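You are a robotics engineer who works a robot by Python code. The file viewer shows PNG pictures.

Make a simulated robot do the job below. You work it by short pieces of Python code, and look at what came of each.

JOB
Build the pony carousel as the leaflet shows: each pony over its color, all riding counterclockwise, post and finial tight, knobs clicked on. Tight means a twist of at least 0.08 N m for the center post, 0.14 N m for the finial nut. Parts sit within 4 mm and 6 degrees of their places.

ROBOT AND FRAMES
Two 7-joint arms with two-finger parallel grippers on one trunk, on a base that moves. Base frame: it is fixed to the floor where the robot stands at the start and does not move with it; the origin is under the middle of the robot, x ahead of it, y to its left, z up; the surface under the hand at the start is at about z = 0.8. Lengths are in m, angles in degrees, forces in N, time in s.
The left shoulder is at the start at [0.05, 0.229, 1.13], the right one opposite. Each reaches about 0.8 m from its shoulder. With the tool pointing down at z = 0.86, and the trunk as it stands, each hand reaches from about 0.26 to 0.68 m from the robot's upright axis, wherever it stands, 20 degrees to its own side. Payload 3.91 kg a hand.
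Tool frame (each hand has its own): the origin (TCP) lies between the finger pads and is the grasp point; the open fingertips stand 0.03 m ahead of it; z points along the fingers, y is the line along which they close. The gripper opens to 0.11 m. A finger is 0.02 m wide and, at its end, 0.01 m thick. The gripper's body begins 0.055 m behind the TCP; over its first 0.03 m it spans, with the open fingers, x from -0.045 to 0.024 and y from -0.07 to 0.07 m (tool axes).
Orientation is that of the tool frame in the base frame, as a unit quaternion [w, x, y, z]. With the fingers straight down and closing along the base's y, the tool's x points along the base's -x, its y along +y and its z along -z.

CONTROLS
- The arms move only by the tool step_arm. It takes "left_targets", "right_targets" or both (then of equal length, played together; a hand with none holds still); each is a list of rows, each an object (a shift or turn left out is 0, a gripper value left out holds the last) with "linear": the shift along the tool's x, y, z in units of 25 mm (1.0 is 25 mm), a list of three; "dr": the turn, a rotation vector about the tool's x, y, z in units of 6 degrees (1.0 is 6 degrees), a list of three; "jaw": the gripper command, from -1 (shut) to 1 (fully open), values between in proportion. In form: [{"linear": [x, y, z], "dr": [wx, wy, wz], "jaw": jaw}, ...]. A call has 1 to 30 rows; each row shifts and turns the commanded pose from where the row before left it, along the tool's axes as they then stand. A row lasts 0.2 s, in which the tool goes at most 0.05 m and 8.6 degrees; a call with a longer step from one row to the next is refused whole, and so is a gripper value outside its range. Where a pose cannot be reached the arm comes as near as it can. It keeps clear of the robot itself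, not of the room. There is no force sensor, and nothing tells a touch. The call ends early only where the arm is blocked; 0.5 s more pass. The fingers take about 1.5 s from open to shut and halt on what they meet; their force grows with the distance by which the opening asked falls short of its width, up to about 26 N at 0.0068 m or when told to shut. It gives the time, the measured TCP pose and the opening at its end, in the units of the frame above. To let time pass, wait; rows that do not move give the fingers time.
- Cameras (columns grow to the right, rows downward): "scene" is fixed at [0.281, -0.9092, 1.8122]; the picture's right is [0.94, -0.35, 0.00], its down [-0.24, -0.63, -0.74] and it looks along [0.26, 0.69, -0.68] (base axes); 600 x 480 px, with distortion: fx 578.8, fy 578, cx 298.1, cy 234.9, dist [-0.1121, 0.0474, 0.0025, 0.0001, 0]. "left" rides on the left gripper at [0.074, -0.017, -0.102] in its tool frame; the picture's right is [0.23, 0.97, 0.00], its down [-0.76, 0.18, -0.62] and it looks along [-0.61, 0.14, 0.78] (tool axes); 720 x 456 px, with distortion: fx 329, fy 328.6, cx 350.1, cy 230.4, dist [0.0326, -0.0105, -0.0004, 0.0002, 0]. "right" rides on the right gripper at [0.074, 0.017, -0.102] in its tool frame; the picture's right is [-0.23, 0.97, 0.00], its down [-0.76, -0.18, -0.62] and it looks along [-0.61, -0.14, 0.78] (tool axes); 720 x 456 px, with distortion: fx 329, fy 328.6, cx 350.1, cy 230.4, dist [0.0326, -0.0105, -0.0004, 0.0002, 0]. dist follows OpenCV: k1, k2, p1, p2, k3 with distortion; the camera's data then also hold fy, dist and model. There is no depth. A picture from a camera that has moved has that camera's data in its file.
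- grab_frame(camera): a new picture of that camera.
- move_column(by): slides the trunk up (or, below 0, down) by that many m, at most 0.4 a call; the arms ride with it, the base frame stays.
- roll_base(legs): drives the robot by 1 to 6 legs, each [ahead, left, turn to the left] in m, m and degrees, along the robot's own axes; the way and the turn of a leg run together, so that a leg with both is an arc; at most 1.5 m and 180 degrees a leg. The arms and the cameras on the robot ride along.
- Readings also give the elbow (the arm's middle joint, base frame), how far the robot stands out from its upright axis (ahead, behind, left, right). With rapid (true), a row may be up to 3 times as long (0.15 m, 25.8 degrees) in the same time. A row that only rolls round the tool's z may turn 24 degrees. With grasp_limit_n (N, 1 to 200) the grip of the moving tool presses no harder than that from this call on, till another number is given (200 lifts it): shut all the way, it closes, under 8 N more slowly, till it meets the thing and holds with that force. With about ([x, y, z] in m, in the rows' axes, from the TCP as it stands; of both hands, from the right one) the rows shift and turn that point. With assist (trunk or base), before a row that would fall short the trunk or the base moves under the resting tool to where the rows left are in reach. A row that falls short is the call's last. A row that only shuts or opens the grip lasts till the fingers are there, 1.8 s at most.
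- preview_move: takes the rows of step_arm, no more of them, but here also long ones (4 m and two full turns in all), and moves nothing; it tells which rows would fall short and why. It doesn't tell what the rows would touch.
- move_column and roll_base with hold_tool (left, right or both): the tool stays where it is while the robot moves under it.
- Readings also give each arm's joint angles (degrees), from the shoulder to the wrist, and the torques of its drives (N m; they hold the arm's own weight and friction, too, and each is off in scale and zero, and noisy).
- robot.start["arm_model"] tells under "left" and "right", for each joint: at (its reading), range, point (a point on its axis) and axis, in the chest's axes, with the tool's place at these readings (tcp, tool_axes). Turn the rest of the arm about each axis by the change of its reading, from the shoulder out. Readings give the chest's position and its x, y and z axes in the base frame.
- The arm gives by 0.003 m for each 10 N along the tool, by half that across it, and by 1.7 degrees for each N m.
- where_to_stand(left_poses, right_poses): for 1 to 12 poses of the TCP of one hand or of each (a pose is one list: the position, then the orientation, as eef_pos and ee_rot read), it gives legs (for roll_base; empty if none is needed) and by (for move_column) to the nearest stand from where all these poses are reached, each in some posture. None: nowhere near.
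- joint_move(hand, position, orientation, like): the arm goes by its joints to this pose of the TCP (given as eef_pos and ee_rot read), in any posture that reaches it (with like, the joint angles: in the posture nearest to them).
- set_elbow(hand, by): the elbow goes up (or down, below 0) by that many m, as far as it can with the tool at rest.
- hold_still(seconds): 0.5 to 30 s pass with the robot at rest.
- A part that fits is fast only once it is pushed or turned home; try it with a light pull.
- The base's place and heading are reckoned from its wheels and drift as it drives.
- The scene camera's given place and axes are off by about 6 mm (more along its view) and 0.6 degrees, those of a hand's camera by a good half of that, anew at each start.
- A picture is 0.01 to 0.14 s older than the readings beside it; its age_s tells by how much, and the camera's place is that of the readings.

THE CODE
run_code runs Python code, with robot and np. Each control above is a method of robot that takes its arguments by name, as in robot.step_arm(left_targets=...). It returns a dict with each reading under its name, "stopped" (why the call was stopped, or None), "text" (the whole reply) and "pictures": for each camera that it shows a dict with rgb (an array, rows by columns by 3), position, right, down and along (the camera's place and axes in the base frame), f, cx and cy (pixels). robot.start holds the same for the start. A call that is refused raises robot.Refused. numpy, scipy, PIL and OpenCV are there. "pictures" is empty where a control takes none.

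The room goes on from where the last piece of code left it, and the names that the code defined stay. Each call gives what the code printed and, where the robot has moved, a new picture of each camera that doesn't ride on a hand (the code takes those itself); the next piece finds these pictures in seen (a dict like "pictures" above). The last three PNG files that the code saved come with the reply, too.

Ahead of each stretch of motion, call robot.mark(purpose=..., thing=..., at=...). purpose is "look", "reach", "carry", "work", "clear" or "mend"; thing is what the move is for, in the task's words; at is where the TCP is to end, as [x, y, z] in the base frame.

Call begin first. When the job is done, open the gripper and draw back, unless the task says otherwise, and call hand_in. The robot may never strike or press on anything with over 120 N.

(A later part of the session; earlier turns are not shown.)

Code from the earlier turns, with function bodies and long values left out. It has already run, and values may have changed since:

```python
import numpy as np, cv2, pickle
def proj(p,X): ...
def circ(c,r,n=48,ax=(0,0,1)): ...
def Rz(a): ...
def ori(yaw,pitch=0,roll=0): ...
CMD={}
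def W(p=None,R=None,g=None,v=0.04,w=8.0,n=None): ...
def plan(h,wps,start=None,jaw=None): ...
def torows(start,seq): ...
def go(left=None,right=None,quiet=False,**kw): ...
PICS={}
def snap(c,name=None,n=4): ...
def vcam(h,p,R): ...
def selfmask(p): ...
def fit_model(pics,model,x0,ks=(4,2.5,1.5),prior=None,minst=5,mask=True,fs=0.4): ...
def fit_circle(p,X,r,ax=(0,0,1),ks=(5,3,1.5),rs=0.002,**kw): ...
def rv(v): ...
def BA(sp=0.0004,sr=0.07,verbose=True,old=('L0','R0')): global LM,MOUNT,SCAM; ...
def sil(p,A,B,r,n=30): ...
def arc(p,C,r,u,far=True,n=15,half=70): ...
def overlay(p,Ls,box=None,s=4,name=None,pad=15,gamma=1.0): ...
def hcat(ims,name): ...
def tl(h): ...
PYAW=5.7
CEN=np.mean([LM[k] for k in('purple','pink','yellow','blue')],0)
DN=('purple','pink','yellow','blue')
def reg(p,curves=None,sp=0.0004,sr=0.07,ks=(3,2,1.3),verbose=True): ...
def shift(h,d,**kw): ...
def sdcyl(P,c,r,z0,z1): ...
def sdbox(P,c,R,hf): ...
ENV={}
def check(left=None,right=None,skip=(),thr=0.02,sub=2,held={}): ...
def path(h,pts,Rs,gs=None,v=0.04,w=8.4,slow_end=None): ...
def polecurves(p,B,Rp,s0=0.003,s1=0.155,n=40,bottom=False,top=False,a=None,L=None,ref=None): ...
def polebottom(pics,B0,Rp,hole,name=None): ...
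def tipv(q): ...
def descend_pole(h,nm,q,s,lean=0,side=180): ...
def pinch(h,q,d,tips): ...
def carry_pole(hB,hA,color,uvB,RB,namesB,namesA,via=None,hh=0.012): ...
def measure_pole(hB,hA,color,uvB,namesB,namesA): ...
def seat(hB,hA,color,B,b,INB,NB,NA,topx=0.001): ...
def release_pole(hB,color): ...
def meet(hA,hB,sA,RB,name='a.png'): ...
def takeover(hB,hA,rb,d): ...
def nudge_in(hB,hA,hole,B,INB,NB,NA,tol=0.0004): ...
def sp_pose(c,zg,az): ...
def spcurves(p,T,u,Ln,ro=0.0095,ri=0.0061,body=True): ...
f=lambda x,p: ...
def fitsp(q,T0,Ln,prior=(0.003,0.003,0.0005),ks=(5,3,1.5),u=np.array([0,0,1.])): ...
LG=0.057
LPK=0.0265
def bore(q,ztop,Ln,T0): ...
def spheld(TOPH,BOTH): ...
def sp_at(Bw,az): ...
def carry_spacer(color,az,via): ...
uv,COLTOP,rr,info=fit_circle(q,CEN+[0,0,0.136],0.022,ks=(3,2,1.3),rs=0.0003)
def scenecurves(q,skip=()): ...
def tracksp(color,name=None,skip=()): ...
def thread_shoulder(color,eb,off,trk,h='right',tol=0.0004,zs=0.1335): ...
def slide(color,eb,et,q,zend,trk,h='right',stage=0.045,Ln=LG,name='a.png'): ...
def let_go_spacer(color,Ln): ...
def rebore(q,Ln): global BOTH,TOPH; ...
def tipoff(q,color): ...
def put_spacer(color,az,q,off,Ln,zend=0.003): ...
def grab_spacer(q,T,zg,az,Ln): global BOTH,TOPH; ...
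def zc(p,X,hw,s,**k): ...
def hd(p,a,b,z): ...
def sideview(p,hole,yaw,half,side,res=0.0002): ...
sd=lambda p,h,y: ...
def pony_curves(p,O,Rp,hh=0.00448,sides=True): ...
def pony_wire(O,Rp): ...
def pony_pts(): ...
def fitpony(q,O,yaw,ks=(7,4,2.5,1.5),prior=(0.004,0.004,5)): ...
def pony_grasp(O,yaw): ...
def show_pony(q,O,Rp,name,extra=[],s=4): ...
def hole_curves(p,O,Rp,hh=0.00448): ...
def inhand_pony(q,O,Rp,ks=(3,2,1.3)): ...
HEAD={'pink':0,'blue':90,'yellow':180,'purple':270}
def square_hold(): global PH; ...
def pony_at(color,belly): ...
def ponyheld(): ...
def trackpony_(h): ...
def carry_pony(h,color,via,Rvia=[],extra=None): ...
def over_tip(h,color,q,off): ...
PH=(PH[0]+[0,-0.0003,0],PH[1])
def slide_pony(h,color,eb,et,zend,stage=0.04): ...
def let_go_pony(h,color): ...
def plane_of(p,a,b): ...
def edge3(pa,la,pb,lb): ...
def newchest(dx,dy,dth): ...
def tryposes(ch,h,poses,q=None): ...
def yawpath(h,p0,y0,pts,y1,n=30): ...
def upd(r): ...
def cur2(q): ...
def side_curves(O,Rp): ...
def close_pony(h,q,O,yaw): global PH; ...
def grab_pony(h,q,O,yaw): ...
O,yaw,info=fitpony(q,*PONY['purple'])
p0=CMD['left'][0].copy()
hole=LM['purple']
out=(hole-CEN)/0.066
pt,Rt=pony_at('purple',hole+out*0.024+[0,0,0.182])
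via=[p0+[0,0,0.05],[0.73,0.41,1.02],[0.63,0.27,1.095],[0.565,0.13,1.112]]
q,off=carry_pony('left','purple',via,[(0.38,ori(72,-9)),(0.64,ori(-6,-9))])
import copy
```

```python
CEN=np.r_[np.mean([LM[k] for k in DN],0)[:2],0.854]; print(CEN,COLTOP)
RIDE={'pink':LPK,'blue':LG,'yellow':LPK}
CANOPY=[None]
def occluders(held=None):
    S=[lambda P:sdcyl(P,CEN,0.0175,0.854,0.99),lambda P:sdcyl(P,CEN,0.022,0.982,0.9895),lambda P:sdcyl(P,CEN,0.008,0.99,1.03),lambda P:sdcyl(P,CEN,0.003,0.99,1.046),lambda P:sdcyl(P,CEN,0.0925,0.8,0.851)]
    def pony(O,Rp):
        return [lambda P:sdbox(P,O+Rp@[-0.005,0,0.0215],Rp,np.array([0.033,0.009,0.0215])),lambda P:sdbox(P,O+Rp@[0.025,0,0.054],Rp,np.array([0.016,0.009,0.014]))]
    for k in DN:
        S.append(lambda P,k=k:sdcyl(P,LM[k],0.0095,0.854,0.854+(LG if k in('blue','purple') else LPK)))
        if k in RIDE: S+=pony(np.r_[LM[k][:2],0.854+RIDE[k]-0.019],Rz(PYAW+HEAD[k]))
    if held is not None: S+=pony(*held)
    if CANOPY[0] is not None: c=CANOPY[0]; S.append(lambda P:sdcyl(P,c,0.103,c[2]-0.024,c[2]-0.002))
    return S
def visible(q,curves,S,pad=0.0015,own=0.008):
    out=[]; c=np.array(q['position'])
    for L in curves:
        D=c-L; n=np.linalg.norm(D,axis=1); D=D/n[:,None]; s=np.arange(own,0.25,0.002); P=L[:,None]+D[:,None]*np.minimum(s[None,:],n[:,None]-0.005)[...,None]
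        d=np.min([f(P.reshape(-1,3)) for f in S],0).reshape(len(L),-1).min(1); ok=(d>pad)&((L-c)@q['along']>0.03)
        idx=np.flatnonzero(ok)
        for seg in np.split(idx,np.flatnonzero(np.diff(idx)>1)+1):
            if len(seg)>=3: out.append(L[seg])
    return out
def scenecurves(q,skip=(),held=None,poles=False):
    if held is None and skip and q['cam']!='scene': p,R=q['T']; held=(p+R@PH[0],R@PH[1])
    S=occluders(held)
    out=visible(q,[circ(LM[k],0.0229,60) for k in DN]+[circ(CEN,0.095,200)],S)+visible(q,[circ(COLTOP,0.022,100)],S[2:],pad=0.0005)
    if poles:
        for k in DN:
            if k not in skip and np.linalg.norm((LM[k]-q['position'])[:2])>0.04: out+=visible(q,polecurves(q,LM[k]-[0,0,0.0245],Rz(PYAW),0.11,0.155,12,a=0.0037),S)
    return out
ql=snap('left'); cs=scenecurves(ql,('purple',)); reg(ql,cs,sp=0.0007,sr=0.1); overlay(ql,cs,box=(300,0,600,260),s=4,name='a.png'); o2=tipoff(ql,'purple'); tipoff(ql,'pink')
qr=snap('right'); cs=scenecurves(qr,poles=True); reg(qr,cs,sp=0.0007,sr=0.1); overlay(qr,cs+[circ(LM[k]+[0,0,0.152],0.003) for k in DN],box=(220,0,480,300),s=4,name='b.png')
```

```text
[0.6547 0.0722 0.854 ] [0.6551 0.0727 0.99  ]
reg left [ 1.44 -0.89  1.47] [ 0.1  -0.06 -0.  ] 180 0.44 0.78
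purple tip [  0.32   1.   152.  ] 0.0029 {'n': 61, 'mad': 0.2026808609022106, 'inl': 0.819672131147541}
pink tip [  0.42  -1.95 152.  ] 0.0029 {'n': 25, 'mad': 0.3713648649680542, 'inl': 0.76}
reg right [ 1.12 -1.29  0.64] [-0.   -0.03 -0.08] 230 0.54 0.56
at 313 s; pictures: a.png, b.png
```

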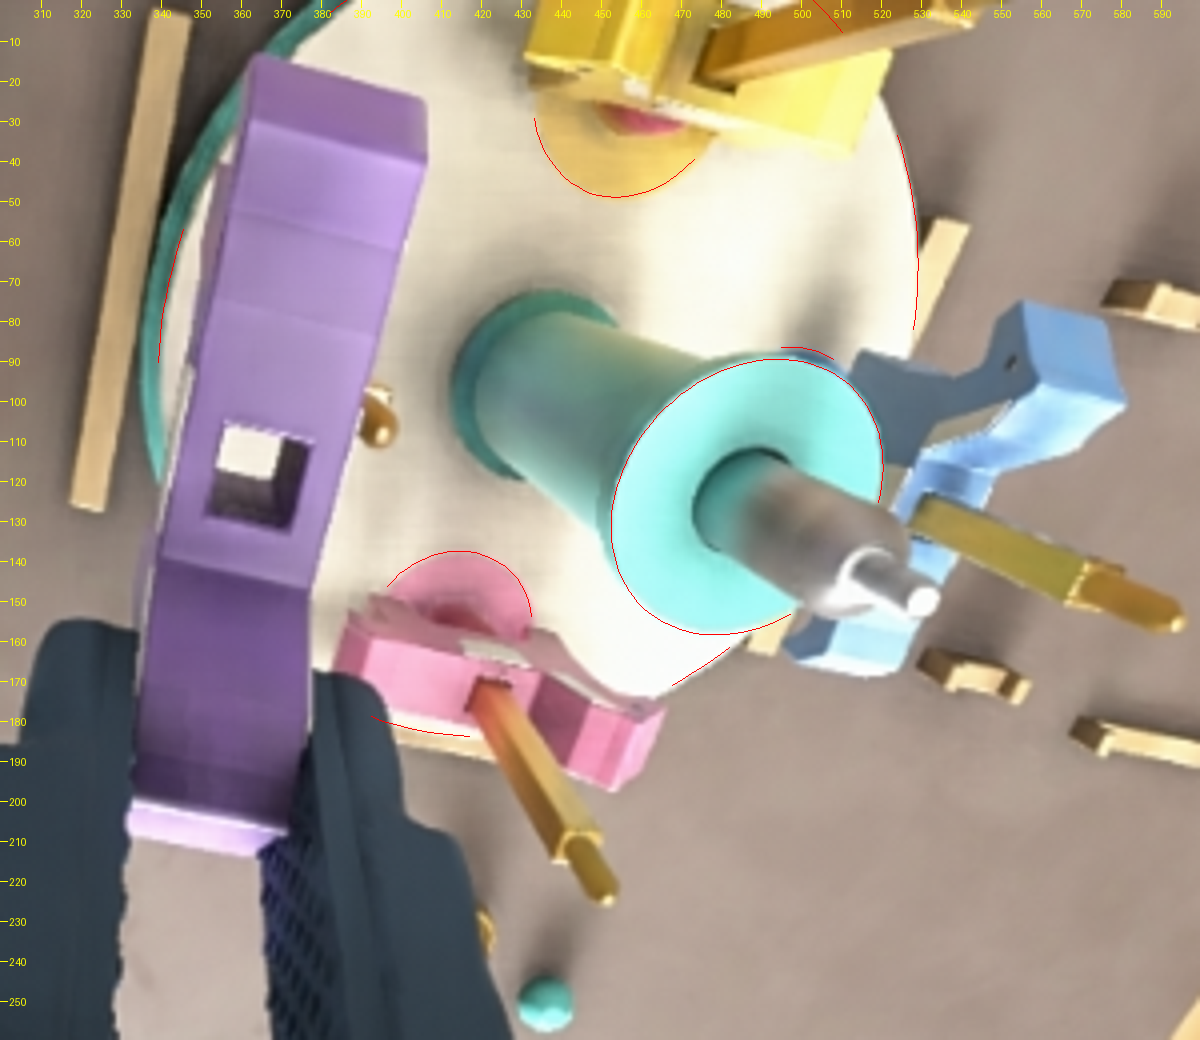

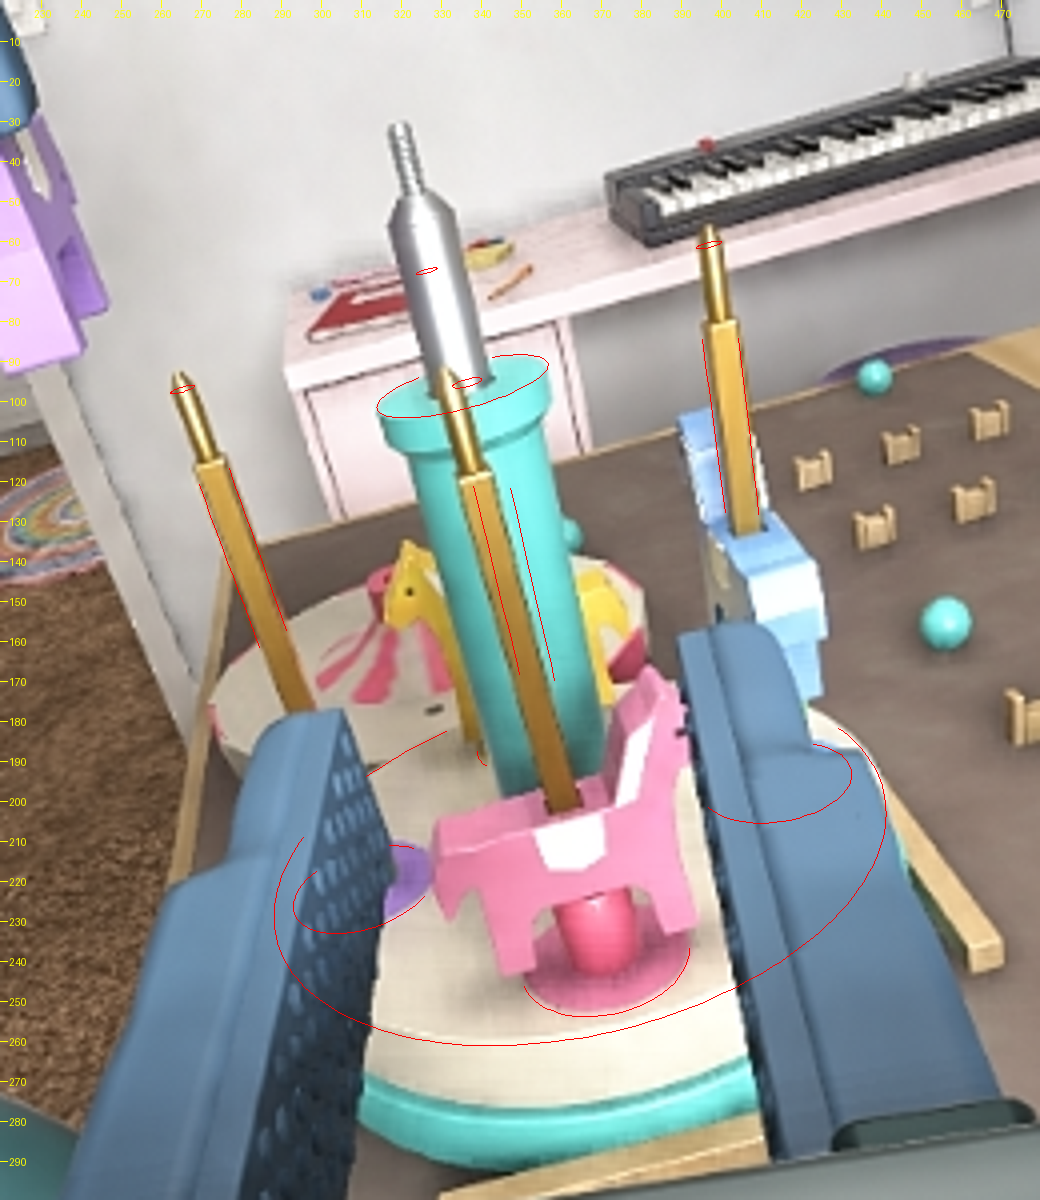

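```python
def pole_model(p,k,x,z0=0.085):
    """pole leaning so that its tip is off by x[:2]"""
    base=LM[k]-[0,0,0.012]; ax=np.array([x[0],x[1],0.169]); ax/=np.linalg.norm(ax); R=rv(np.cross([0,0,1],ax))@Rz(PYAW)
    return polecurves(p,base-ax*0.0125,R,z0+0.0245,0.156,24,a=0.0037)+sil(p,base+ax*0.148,base+ax*0.162,0.003,8)
def fit_pole(pics,k,x0=(0,0),ks=(6,3,1.5)):
    x,info=fit_model(pics,lambda x,p:pole_model(p,k,x),x0,ks=ks,prior=[0.004,0.004]); return x,info
x,info=fit_pole([ql,qr],'pink',(-0.004,0)); print('pink',x*1e3,info)
xb,info=fit_pole([ql,qr],'blue'); print('blue',xb*1e3,info)
xp,info=fit_pole([qr],'purple'); print('purple (x only)',xp*1e3,info)
ims=[overlay(ql,pole_model(ql,'pink',x),box=(400,150,470,240),s=7),overlay(qr,pole_model(qr,'pink',x),box=(310,85,380,175),s=7)]
for k in ('La2','La'):
    p=PICS[k]; u=proj(p,LM['pink']+[0,0,0.14]); ims.append(overlay(p,pole_model(p,'pink',x)[2:]+pole_model(p,'pink',(0,0))[:2],box=(u[0]-20,u[1]-30,u[0]+20,u[1]+30),s=10))
hcat(ims,'a.png')
```

```text
pink [-3.8161  0.5582] {'n': 128, 'mad': 0.25938299962989586, 'inl': 0.9609375}
blue [ 0.254  -0.0135] {'n': 128, 'mad': 0.47613732969379424, 'inl': 0.5859375}
purple (x only) [ 0.676  -1.5786] {'n': 64, 'mad': 0.2975605611579011, 'inl': 0.796875}
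at 313 s; pictures: a.png
```

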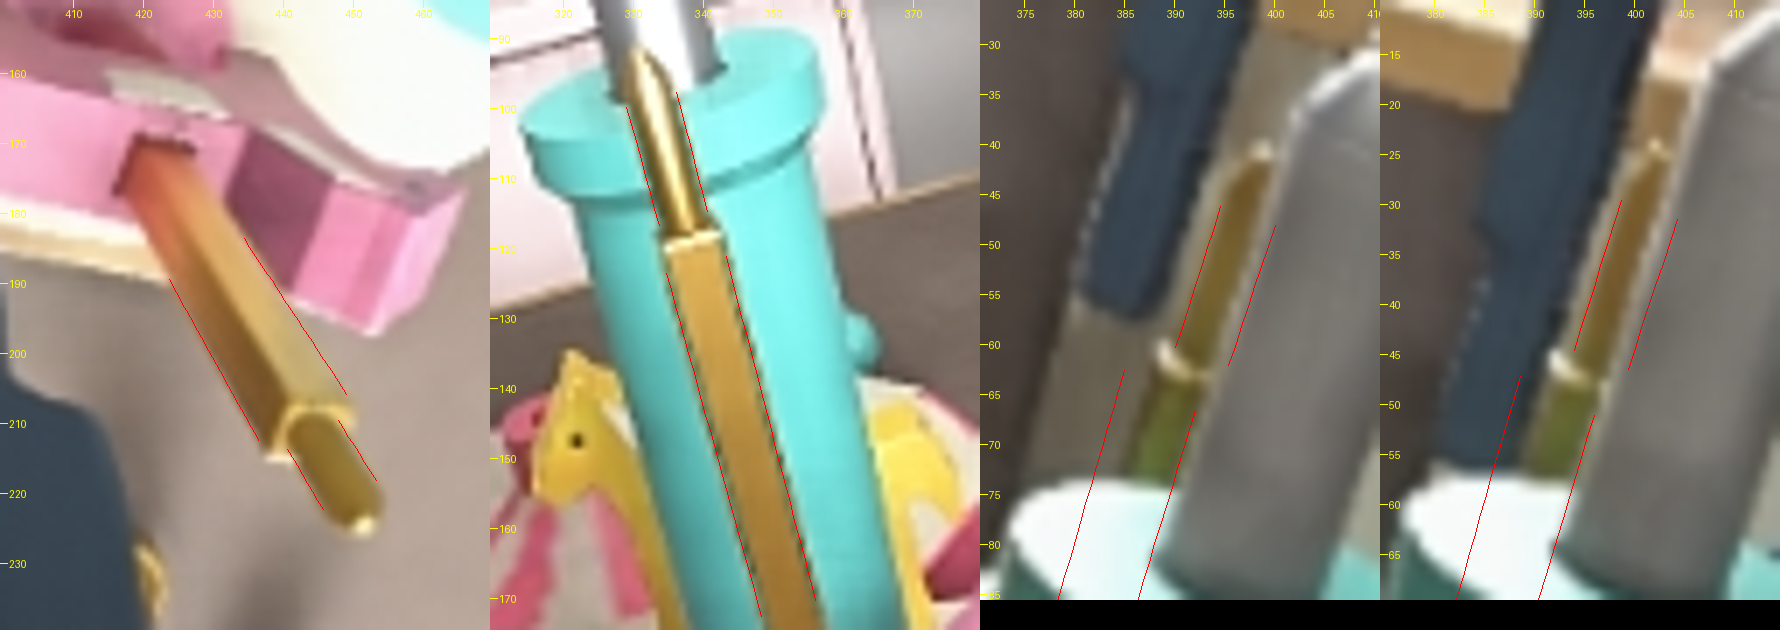

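```python
off=np.array([0.0003,0.0009])
trk=trackpony_('left'); eb,et,q=over_tip('left','purple',ql,off)
```

```text
belly rel hole mm [ -1.57   0.03 161.6 ] top [ -1.55   0.05 185.8 ] yaw 5.6 slip [ 0.1 -0.7]
belly rel hole mm [  2.04   0.78 135.82] top [  2.12   0.79 160.02] yaw 5.6 slip [ 0.1 -0.6]
at 316 s; pictures: scene, a.png
```

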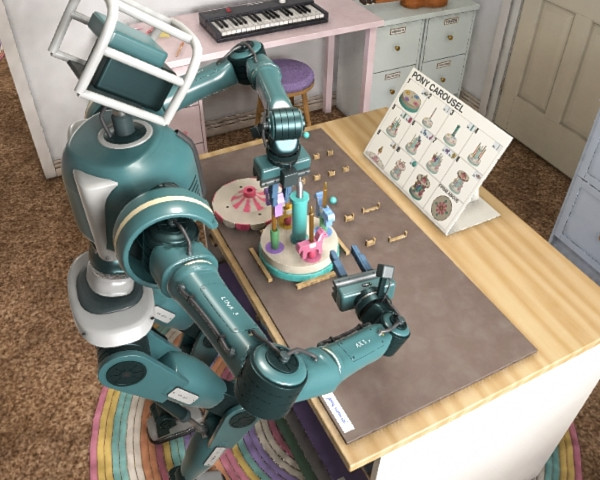

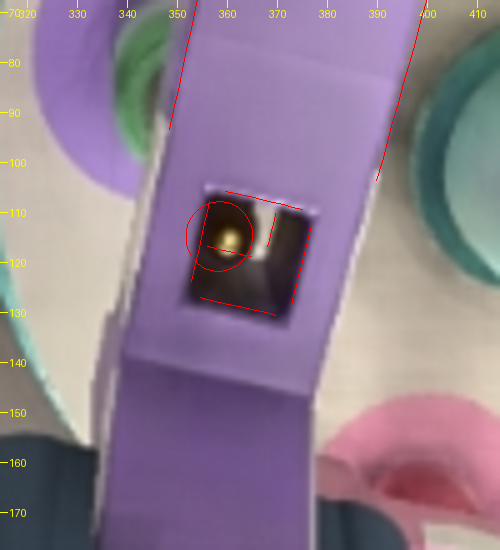

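```python
off=np.array([0.0003,0.0011])
eb,et,q=thread_shoulder('purple',eb,off,trk,h='left',tol=0.00055)
if eb[2]<0.1305: eb,et,q=slide_pony('left','purple',eb,et,LG+0.001)
```

```text
belly rel hole mm [ -0.06   1.47 135.62] top [ -0.01   1.48 159.82] yaw 5.6 slip [ 0.  -0.3]
belly rel hole mm [ -0.38   0.44 129.94] top [ -0.32   0.46 154.14] yaw 5.6 slip [ 0.1 -0.3]
belly rel hole mm [-0.99  0.28 94.11] top [ -0.95   0.29 118.31] yaw 5.6 slip [ 0.8 -0. ]
belly rel hole mm [-1.31  1.54 58.52] top [-1.25  1.55 82.72] yaw 5.5 slip [ 0.9 -0. ]
t 319.5 stopped None chest [0.2719, 0.067, 1.1422]
  left [0.5905 0.0356 0.966 ] z [-0.016  0.157 -0.987] gap 0.017  err mm [-3.2  0.9 -3.2] deg [-0.1   0.04  0.3 ] 
     q [98.4, 3.1, -94.9, 105.2, -80.6, 92.3, -164.8] tq [12.49, 0.73, 6.03, -0.77, 0.0, 0.14, 0.09]
at 320 s; pictures: scene, a.png
```

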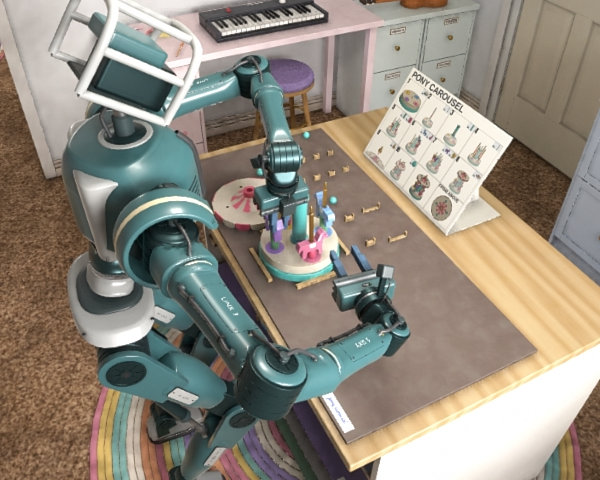

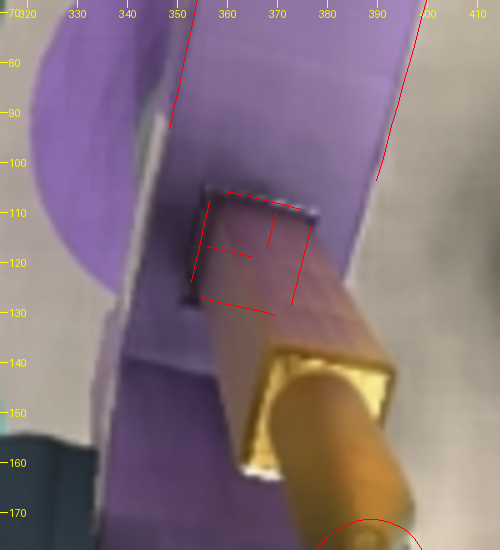

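```python
RIDE['purple']=LG
ql=snap('left'); reg(ql,scenecurves(ql,('purple',)),sp=0.0007,sr=0.1); qr=snap('right'); reg(qr,scenecurves(qr),sp=0.0007,sr=0.1)
x,info=fit_pole([ql,qr],'purple'); print(x*1e3,info)
x2,info=fit_model([ql],lambda x,p:pole_model(p,'purple',x),(0,0),ks=(8,4,2),prior=[0.004,0.004]); print(x2*1e3,info)
hcat([overlay(ql,pole_model(ql,'purple',x),box=(330,90,430,200),s=6),overlay(qr,pole_model(qr,'purple',x),box=(230,70,330,180),s=6)],'a.png')
```

```text
reg left [ 0.94 -1.65  1.86] [0.04 0.13 0.01] 213 0.27 0.87
reg right [ 0.66 -1.54  0.82] [ 0.01 -0.   -0.07] 160 0.43 0.66
[-2.6178  3.4545] {'n': 124, 'mad': 0.42801206195825514, 'inl': 0.5806451612903226}
[-2.4356  3.2855] {'n': 61, 'mad': 0.2182560824682268, 'inl': 0.7868852459016393}
at 320 s; pictures: a.png
```

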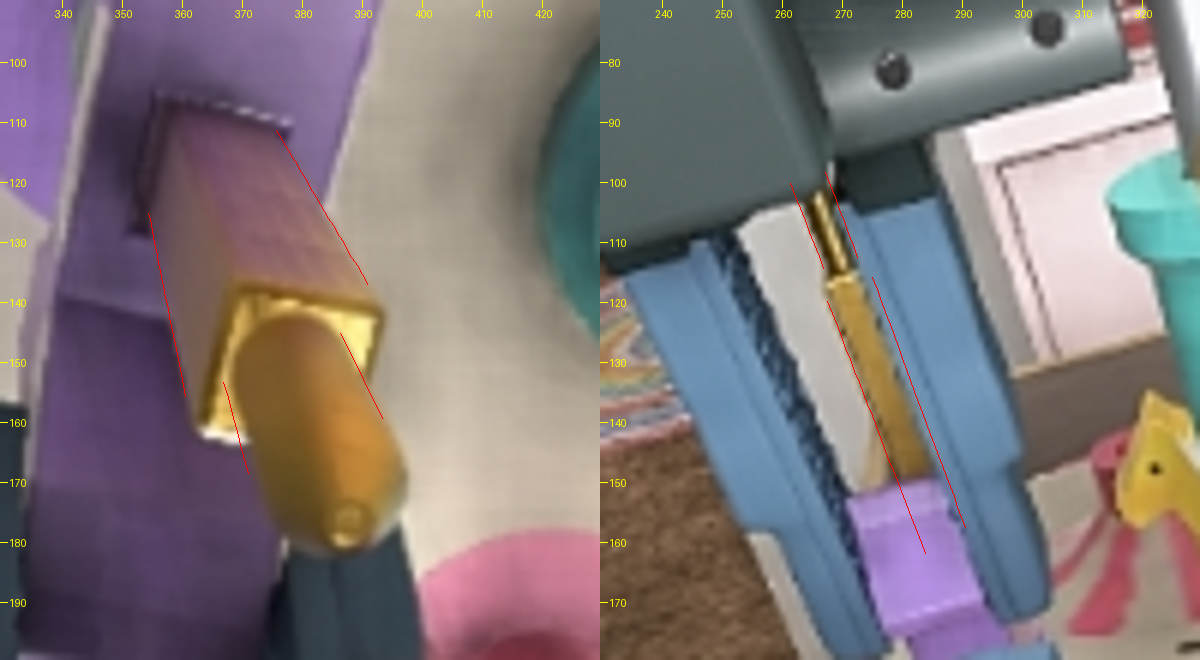

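```python
go(left=[shift('left',[0.0013,-0.0010,-0.0004])],quiet=True)
def polenow(k,h='left',x0=(0,0),skip=True):
    q=snap(h); reg(q,scenecurves(q,(k,) if skip else ()),sp=0.0007,sr=0.1,verbose=False)
    x,info=fit_model([q],lambda x,p:pole_model(p,k,x),x0,ks=(9,4,2),prior=[0.004,0.004]); print(k,'tip off',x*1e3,info); return q,x
q,x=polenow('purple',x0=(-0.001,0.002)); overlay(q,pole_model(q,'purple',x),box=(330,90,430,200),s=6,name='a.png'); trk('purple');
```

```text
purple tip off [0.1972 0.4119] {'n': 59, 'mad': 0.20136753434751176, 'inl': 0.7457627118644068}
belly rel hole mm [ 0.97  0.17 57.08] top [ 1.05  0.17 81.28] yaw 5.6 slip [-0.3 -0.2]
at 320 s; pictures: scene, a.png
```

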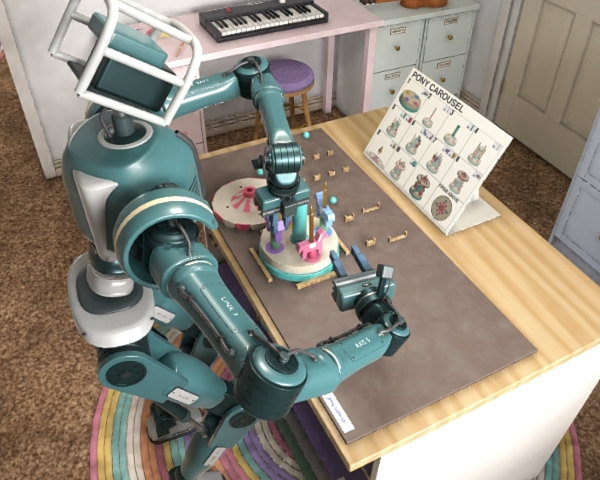

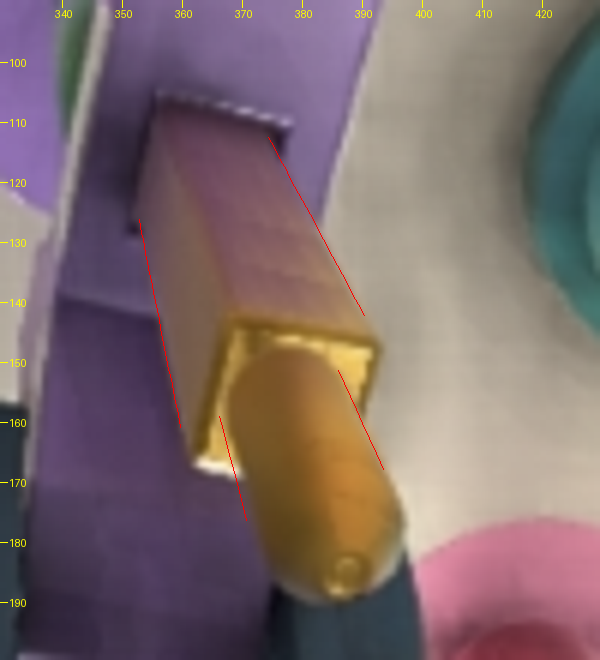

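```python
let_go_pony('left','purple'); q,x=polenow('purple',skip=False)
CAN=np.array([0.5949,0.2889,0.8308])
def can_curves(p,c,yaw,hubz=0.0372,hubr=0.0165,bore=0.0087,coner=0.05,R=None,holes=True):
    R=Rz(yaw) if R is None else R; z=R[:,2]
    out=[circ(c+z*hubz,hubr,48,z),circ(c+z*hubz,bore,32,z)]
    if holes: out+=[circ(c+R@Rz(90*i)[:,0]*0.066,0.0037,16,z) for i in range(4)]
    return out
ims=[]
for k in ('Ry2','Lpur'):
    p=PICS[k]; u=proj(p,CAN); ims.append(overlay(p,can_curves(p,CAN,5.5)+[circ(CAN,0.05),circ(CAN,0.1)],box=(max(0,u[0]-140),u[1]-130,min(720,u[0]+140),u[1]+130),s=3))
hcat(ims,'a.png')
```

```text
purple tip off [0.1778 0.4375] {'n': 62, 'mad': 0.2630135926077419, 'inl': 0.7258064516129032}
at 321 s; pictures: scene, a.png
```

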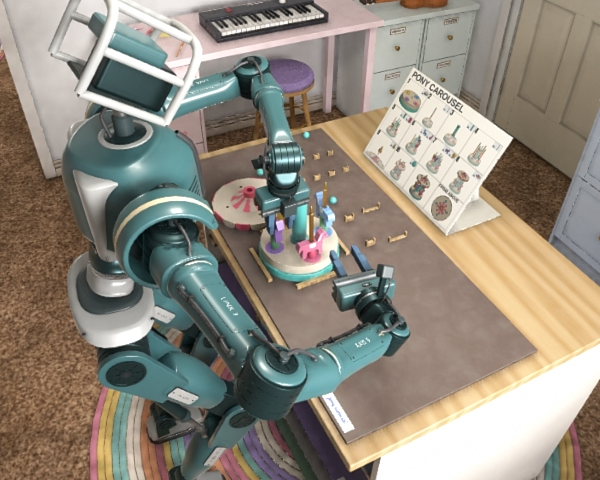

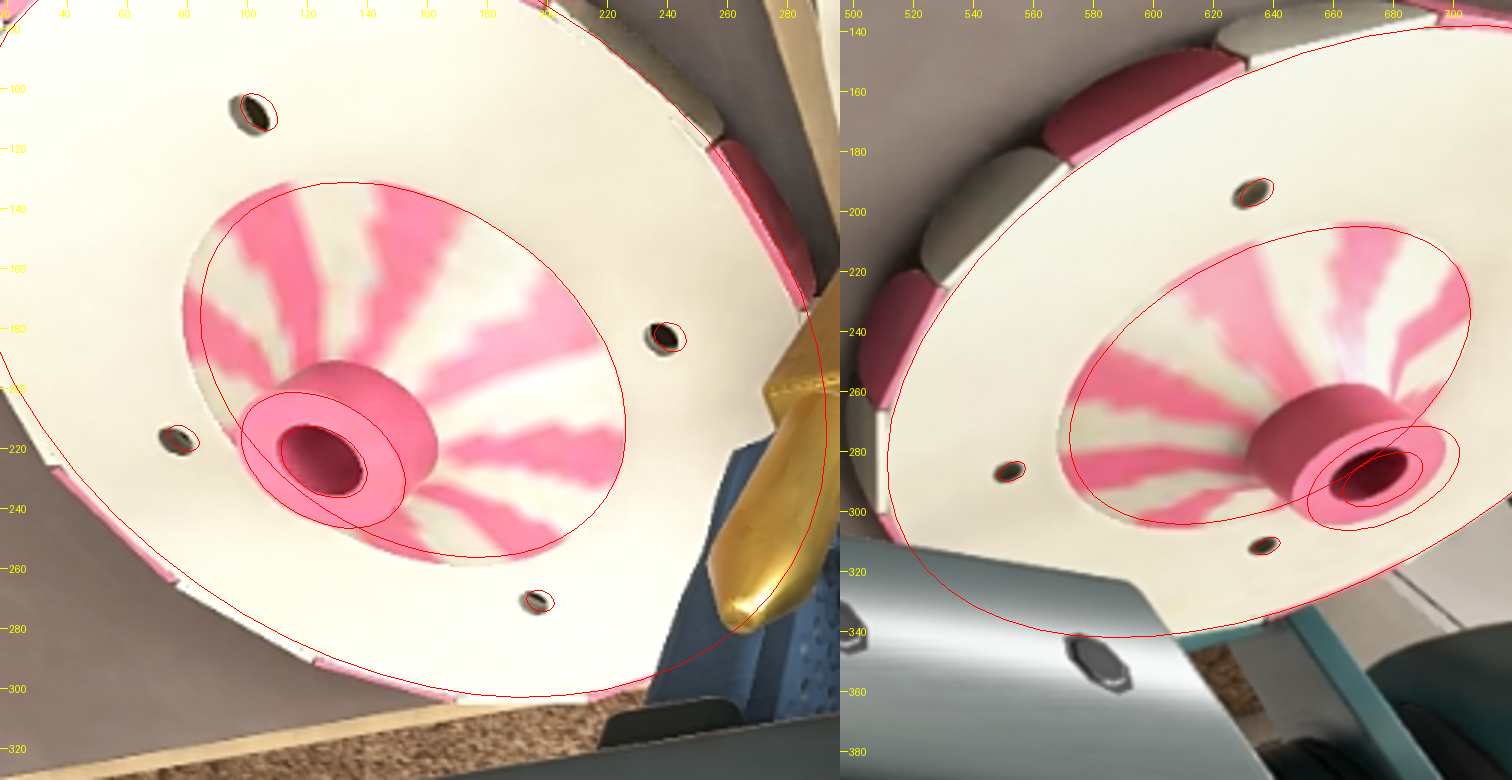

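```python
P2=[PICS['Ry2'],PICS['Lpur']]
def mod(x,p):
    i=0 if p is P2[0] else 1; c=CAN+[x[2*i],x[2*i+1],0]
    return can_curves(p,c,x[4],x[5],x[6],x[7])[:2]+[circ(c+Rz(x[4]+90*k)[:,0]*0.066,x[8],16) for k in range(4)]+[circ(c,x[9],80),arc(p,c+[0,0,x[10]],x[6],(0,0,1),False,20)]
x0=[0,0.0018,5e-4,0.0012,5.5,0.0355,0.0165,0.0087,0.004,0.051,0.022]
x,info=fit_model(P2,mod,x0,ks=(4,2.5,1.5),prior=[0.003]*4+[2,0.003,0.002,0.001,0.001,0.002,0.005]); print(x.round(5),info)
ims=[]
for p in P2:
    u=proj(p,CAN); ims.append(overlay(p,mod(x,p),box=(max(0,u[0]-100),u[1]-100,min(720,u[0]+100),u[1]+100),s=4))
hcat(ims,'a.png')
```

```text
[-0.0004  0.0027  0.0005  0.0016  5.608   0.035   0.0169  0.0086  0.004   0.0519  0.0201] {'n': 473, 'mad': 0.1446994851998451, 'inl': 0.9577167019027484}
at 321 s; pictures: a.png
```

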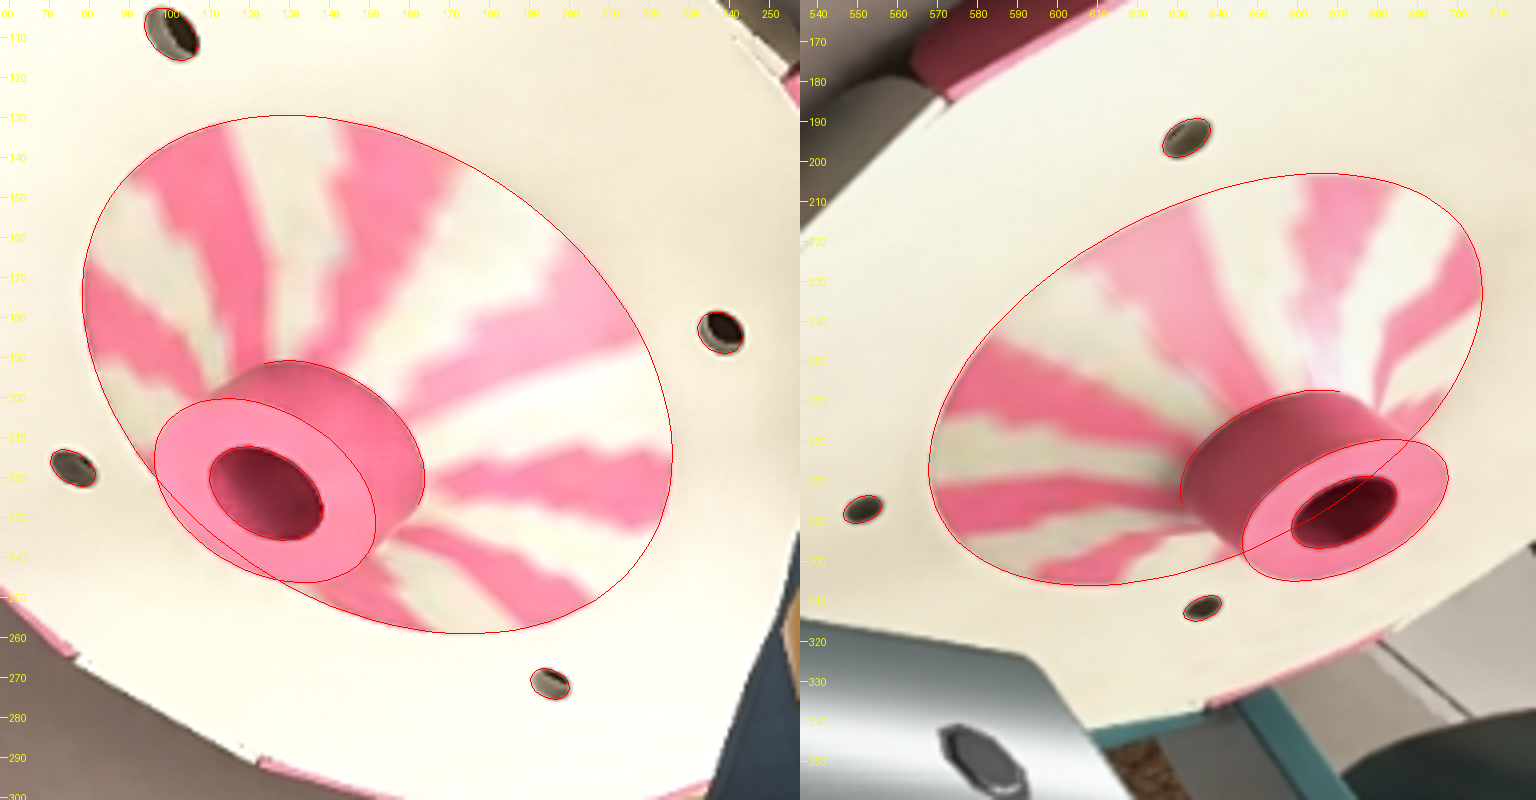

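```python
CAN=np.array([0.595,0.291,0.8308]); CYAW=5.6
def can_curves(p,c,yaw=None,R=None,cone=False):
    R=Rz(yaw) if R is None else R; z=R[:,2]
    out=[circ(c+z*0.035,0.0169,48,z),circ(c+z*0.035,0.0086,32,z)]+[circ(c+R@Rz(90*i)[:,0]*0.066,0.004,16,z) for i in range(4)]
    if cone: out.append(circ(c,0.0519,80,z))
    return out
p=copy.deepcopy(PICS['Ry2']); RIDE.pop('purple'); reg(p,scenecurves(p),sp=0.0007,sr=0.1); RIDE['purple']=LG
x,info=fit_model([p],lambda x,p:pole_model(p,'yellow',x,0.06),(0,0.002),ks=(14,7,3,2),prior=[0.004,0.004],mask=False); print('yellow',x*1e3,info)
p2=copy.deepcopy(PICS['Lbl2']); x2,info=fit_model([p2],lambda x,p:pole_model(p,'blue',x),(0,0),ks=(9,4,2),prior=[0.004,0.004],mask=False); print('blue',x2*1e3,info)
hcat([overlay(p,pole_model(p,'yellow',x,0.06)+[circ(LM['yellow']+[x[0],x[1],0.157],0.001)],box=(230,90,400,300),s=4),overlay(p2,pole_model(p2,'blue',x2)+[circ(LM['blue']+[x2[0],x2[1],0.157],0.001)],box=(330,90,430,200),s=6)],'a.png')
```

```text
reg right [ 0.32 -1.7   1.  ] [-0.04 -0.   -0.  ] 150 0.27 0.86
yellow [0.6942 5.8487] {'n': 64, 'mad': 0.2666419200835713, 'inl': 0.84375}
blue [ 0.5757 -0.7622] {'n': 64, 'mad': 0.17453799062476366, 'inl': 0.765625}
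at 321 s; pictures: a.png
```

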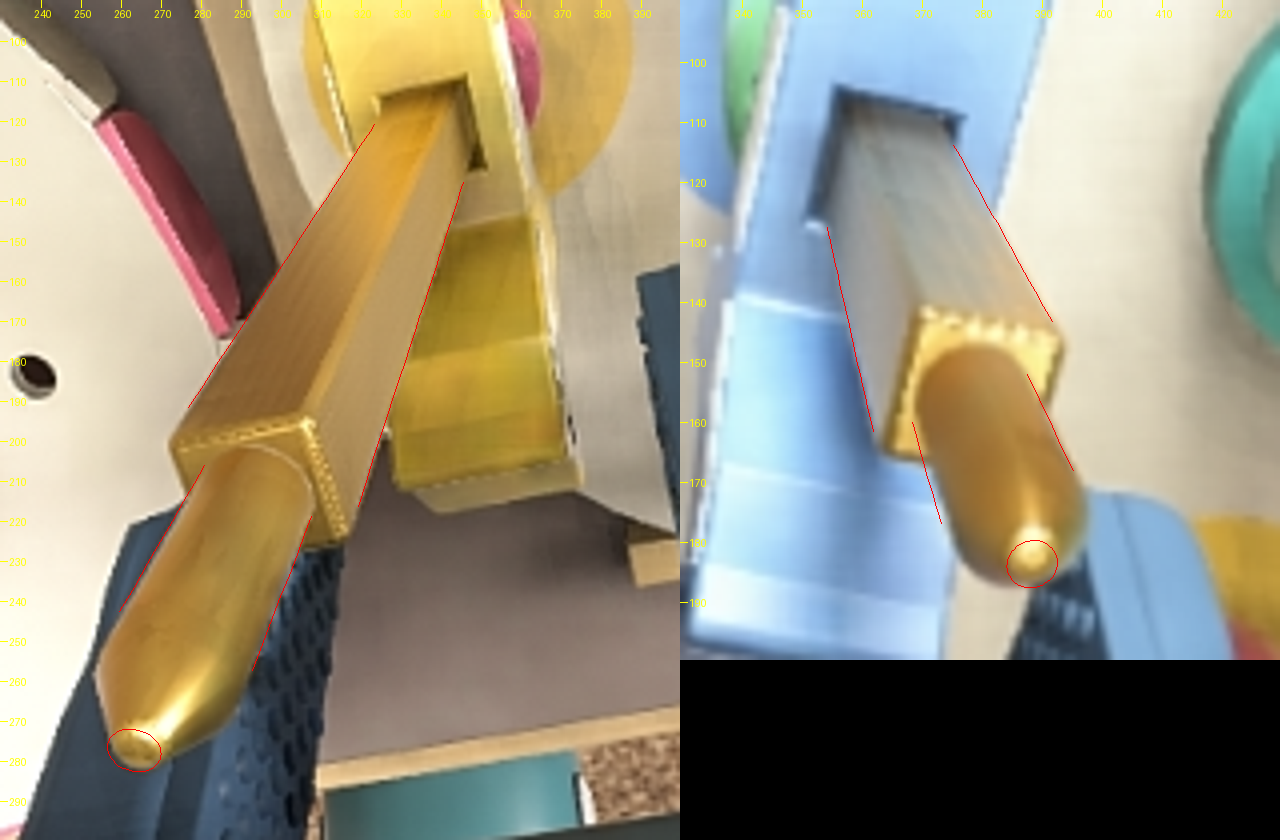

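```python
c=vcam('left',np.zeros(3),np.eye(3)); fake=dict(ql); fake['gap']={'left':0.034}; M=selfmask(fake)
for d in range(-45,46,10):
    out=[]
    for i in range(4):
        a=np.radians(d+90*i); X=np.array([0.066*np.cos(a),0.066*np.sin(a),0.052]); uv=proj(c,circ(X,0.005,12)); ij=np.round(uv).astype(int)
        ok=(ij[:,1]>3).all() and (ij[:,0]>0).all() and (ij[:,0]<719).all() and not M[np.clip(ij[:,1],0,455),np.clip(ij[:,0],0,719)].any(); out.append((ok,proj(c,X).round().tolist()))
    print(d,out)
tl('left'); tl('right'); p0,R0=CMD['left']; print(p0,R0[:,2])
TIP={k:LM[k]+[0,0,0.157] for k in DN}
pp=LM['pink']+[-0.001,0.0005,0.149]-R0[:,2]*0.022
wl=path('left',[p0+[-0.001,-0.006,0.045],[0.615,0.012,1.055],pp+[-0.005,-0.004,0.032],pp+[0,-0.002,0.015],pp],[(1,R0)],[(2,0.026)],v=0.028,slow_end=(0.03,0.012))
print(pp,check(left=wl)); print(robot.preview_move(left_targets=torows(CMD['left'],wl))['text'])
```

```text
-45 [(True, [264.0, 32.0]), (True, [475.0, 87.0]), (False, [405.0, 241.0]), (False, [253.0, 213.0])]
-35 [(np.False_, [288.0, 16.0]), (True, [481.0, 110.0]), (False, [388.0, 247.0]), (False, [241.0, 198.0])]
-25 [(np.False_, [315.0, 6.0]), (True, [482.0, 133.0]), (True, [371.0, 251.0]), (True, [230.0, 181.0])]
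-15 [(np.False_, [345.0, 2.0]), (True, [479.0, 155.0]), (True, [353.0, 253.0]), (True, [223.0, 162.0])]
-5 [(np.False_, [374.0, 4.0]), (True, [472.0, 175.0]), (True, [335.0, 252.0]), (True, [218.0, 141.0])]
5 [(np.False_, [402.0, 12.0]), (True, [463.0, 193.0]), (True, [317.0, 249.0]), (True, [218.0, 119.0])]
15 [(True, [428.0, 26.0]), (False, [451.0, 208.0]), (False, [300.0, 243.0]), (True, [222.0, 95.0])]
25 [(True, [448.0, 44.0]), (False, [437.0, 222.0]), (False, [283.0, 236.0]), (True, [231.0, 72.0])]
35 [(True, [464.0, 65.0]), (False, [422.0, 232.0]), (False, [268.0, 226.0]), (True, [245.0, 51.0])]
45 [(True, [475.0, 87.0]), (False, [405.0, 241.0]), (False, [253.0, 213.0]), (True, [264.0, 32.0])]
[0.5929 0.0348 0.9649] [-0.0174  0.1591 -0.9871]
left rows 8 ik err 0.0329 q end [ 101.    0.  -90.   87.  -78.  100. -171.] min margin [65. 18. 55. 40. 73.  1.  1.]
  close: {'l:pole_pink': (0.0057, 6, 'f+t'), 'l:head_purple': (0.0087, 0, 'f-t'), 'l:post': (0.01, 0, 'rail'), 'l:ride_purple': (0.0152, 0, 'f-t'), 'l:column': (0.0153, 0, 'f+')}
[0.66   0.0036 1.0249] False
left hand would fall short: row 5, 6 (row 5: joint 6, 7 at its end (1 is at the shoulder); short by 0.015 m and 0.0 degrees; another posture of the arm reaches the last pose; with assist the robot looks for a place from which the rows are in reach)
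at 321 s; pictures: scene
```

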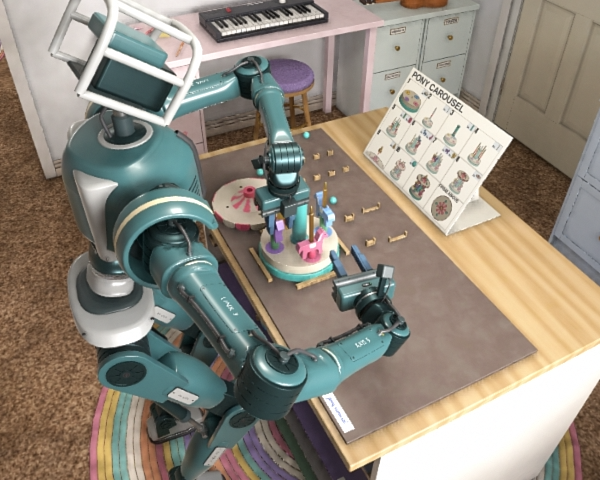

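```python
for yw,pt_ in ((-85,5),(-85,12),(-80,8)):
    R1=ori(yw,pt_); pp=LM['pink']+[-0.001,0.0005,0.149]-R1[:,2]*0.022
    wl=path('left',[p0+[-0.001,-0.004,0.045],[0.612,0.018,1.052],pp+[-0.008,0.0,0.032],pp+[0,0.0,0.015],pp],[(1,R0),(3,R1)],[(2,0.026)],v=0.028,slow_end=(0.03,0.012))
    print(yw,pt_,pp,check(left=wl)); print(robot.preview_move(left_targets=torows(CMD['left'],wl))['text'])
```

```text
left rows 8 ik err 0.0339 q end [  91.    9.  -78.   96.  -88.   96. -171.] min margin [66. 26. 55. 40. 76. 15.  1.]
  close: {'l:pole_pink': (0.0056, 6, 'f+t'), 'l:head_purple': (0.0086, 0, 'f-t'), 'l:post': (0.0095, 0, 'rail'), 'l:column': (0.0149, 0, 'f+'), 'l:ride_purple': (0.0149, 0, 'f-t'), 'l:pole_purple': (0.0195, 0, 'f-t')}
-85 5 [0.6594 0.009  1.0251] False
left hand would fall short: row 5, 6 (row 5: joint 7 at its end (1 is at the shoulder); short by 0.014 m and 2.0 degrees; another posture of the arm reaches the last pose; with assist the robot looks for a place from which the rows are in reach)
left rows 8 ik err 0.0328 q end [  93.   14.  -81.  101.  -86.   87. -171.] min margin [67. 26. 55. 40. 77. 19.  1.]
  close: {'l:pole_pink': (0.0057, 6, 'f+t'), 'l:head_purple': (0.0086, 0, 'f-t'), 'l:post': (0.0095, 0, 'rail'), 'l:column': (0.0149, 0, 'f+'), 'l:ride_purple': (0.0149, 0, 'f-t'), 'l:pole_purple': (0.0195, 0, 'f-t')}
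-85 12 [0.6592 0.0116 1.0247] False
left hand would fall short: row 5, 6 (row 5: joint 7 at its end (1 is at the shoulder); short by 0.014 m and 3.0 degrees; another posture of the arm reaches the last pose; with assist the robot looks for a place from which the rows are in reach)
left rows 8 ik err 0.0029 q end [  90.    8.  -77.   98.  -90.   95. -171.] min margin [66. 26. 55. 40. 74. 15.  1.]
  close: {'l:pole_pink': (0.0057, 6, 'f+t'), 'l:head_purple': (0.0086, 0, 'f-t'), 'l:post': (0.0095, 0, 'rail'), 'l:ride_purple': (0.0148, 0, 'f-t'), 'l:column': (0.0149, 0, 'f+'), 'l:pole_purple': (0.0195, 0, 'f-t')}
-80 8 [0.6591 0.0101 1.025 ] False
every row is in reach
at 321 s; pictures: scene
```

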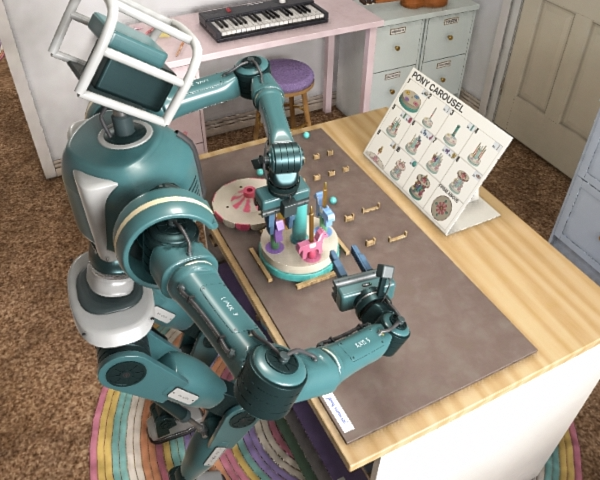

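```python
R1=ori(-7,-6); pyel=LM['yellow']+[0.0004,0.002,0.149]-R1[:,2]*0.022
wl=path('left',[p0+[-0.001,-0.004,0.045],p0+[-0.004,0.0,0.088],[0.60,0.10,1.078],pyel+[-0.002,0,0.035]],[(1,R0),(2,ori(-75,-8)),(4,R1)],[(2,0.03)],v=0.028)
Rr=ori(85,92,180); ppk=LM['pink']+[-0.001,0,0.149]-Rr[:,2]*0.02
wr=path('right',[ppk-Rr[:,2]*0.06,ppk-Rr[:,2]*0.022],[(1,Rr)],[(0.1,0.03)],v=0.012)
print(len(wl),len(wr),ppk,check(left=wl,right=wr)); print(robot.preview_move(left_targets=torows(CMD['left'],wl))['text']); print(robot.preview_move(right_targets=torows(CMD['right'],wr+plan('right',[W(ppk)],start=wr[-1][:2])))['text'])
```

```text
left rows 12 ik err 0.0000 q end [ 110.   26.  -93.  105.  -66.   93. -110.] min margin [60. 26. 54. 35. 86. 17.  6.]
right rows 12 ik err 0.0000 q end [  76.   69. -103.  118.   15.   38. -128.] min margin [ 91.  67.  42.  26. 149.  52.  44.]
  close: {'l:head_purple': (0.0084, 0, 'f-t'), 'l:post': (0.0101, 0, 'rail'), 'r:pole_pink': (0.0126, 11, 'f+t'), 'l:ride_purple': (0.0146, 0, 'f-t'), 'l:column': (0.0152, 0, 'f+'), 'l:pole_purple': (0.0152, 3, 'f+t'), 'l:pole_pink': (0.0155, 0, 'rail'), 'l:pole_yellow': (0.0192, 11, 'f-t')}
12 12 [ 0.6579 -0.0133  1.0025] True
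every row is in reach
every row is in reach
at 321 s; pictures: scene
```

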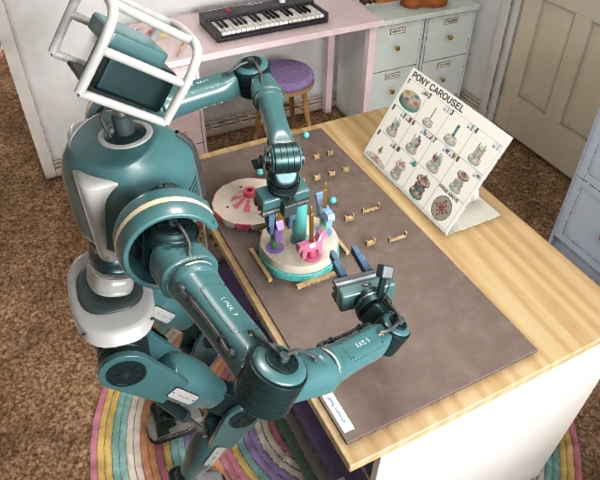

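```python
robot.mark(purpose='mend',thing='leaning poles',at=pyel.tolist())
go(left=wl,right=wr)
ql=snap('left'); reg(ql,scenecurves(ql),sp=0.0007,sr=0.1); qr=snap('right'); reg(qr,scenecurves(qr),sp=0.0007,sr=0.1); PICS['Lt1']=ql; PICS['Rt1']=qr
X={}
for k,x0 in (('yellow',(0.0007,0.0058)),('pink',(-0.0038,0.0005)),('blue',(0.0005,-0.0005)),('purple',(0,0))):
    X[k],info=fit_pole([ql,qr] if k!='yellow' else [ql],k,x0,ks=(6,3,1.5)); print(k,X[k]*1e3,info)
overlay(ql,sum([pole_model(ql,k,X[k]) for k in DN],[])+scenecurves(ql),box=(200,0,620,300),s=3,name='a.png'); overlay(qr,sum([pole_model(qr,k,X[k]) for k in DN],[])+scenecurves(qr),box=(140,0,560,330),s=3,name='b.png')
```

```text
t 323.6 stopped None chest [0.2737, 0.0664, 1.1429]
  left [0.6497 0.1398 1.0596] z [-0.105  0.015 -0.994] gap 0.0296  err mm [ 0.3  0.3 -0.4] deg [ 0.09  0.08 -0.12] 
     q [108.6, 26.4, -92.0, 105.1, -66.6, 93.8, -109.7] tq [13.01, 0.57, 6.01, -1.91, -0.05, -0.01, -0.04]
  right [ 0.6571 -0.0368  1.0007] z [0.082 0.996 0.038] gap 0.0297  err mm [ 1.2 -1.6 -1. ] deg [0.19 0.19 0.3 ] 
     q [73.8, 69.2, -100.7, 117.1, 13.5, 38.5, -126.3] tq [7.16, 2.54, 6.98, 1.79, 0.49, 0.51, 0.01]
reg left [ 1.55 -1.    1.69] [0.02 0.09 0.01] 227 0.32 0.88
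reg right [ 0.92 -0.01  0.47] [ 0.04 -0.02 -0.07] 86 0.15 0.85
yellow [ 8.7923 10.067 ] {'n': 39, 'mad': 0.8153328529243882, 'inl': 0.38461538461538464}
pink [-3.4311 -0.1389] {'n': 128, 'mad': 0.3215984315643573, 'inl': 0.8984375}
blue [1.0598 2.3852] {'n': 58, 'mad': 0.1405638157265227, 'inl': 0.8275862068965517}
purple [0.6875 2.1061] {'n': 94, 'mad': 0.48915902312500026, 'inl': 0.6914893617021277}
at 324 s; pictures: scene, a.png, b.png
```

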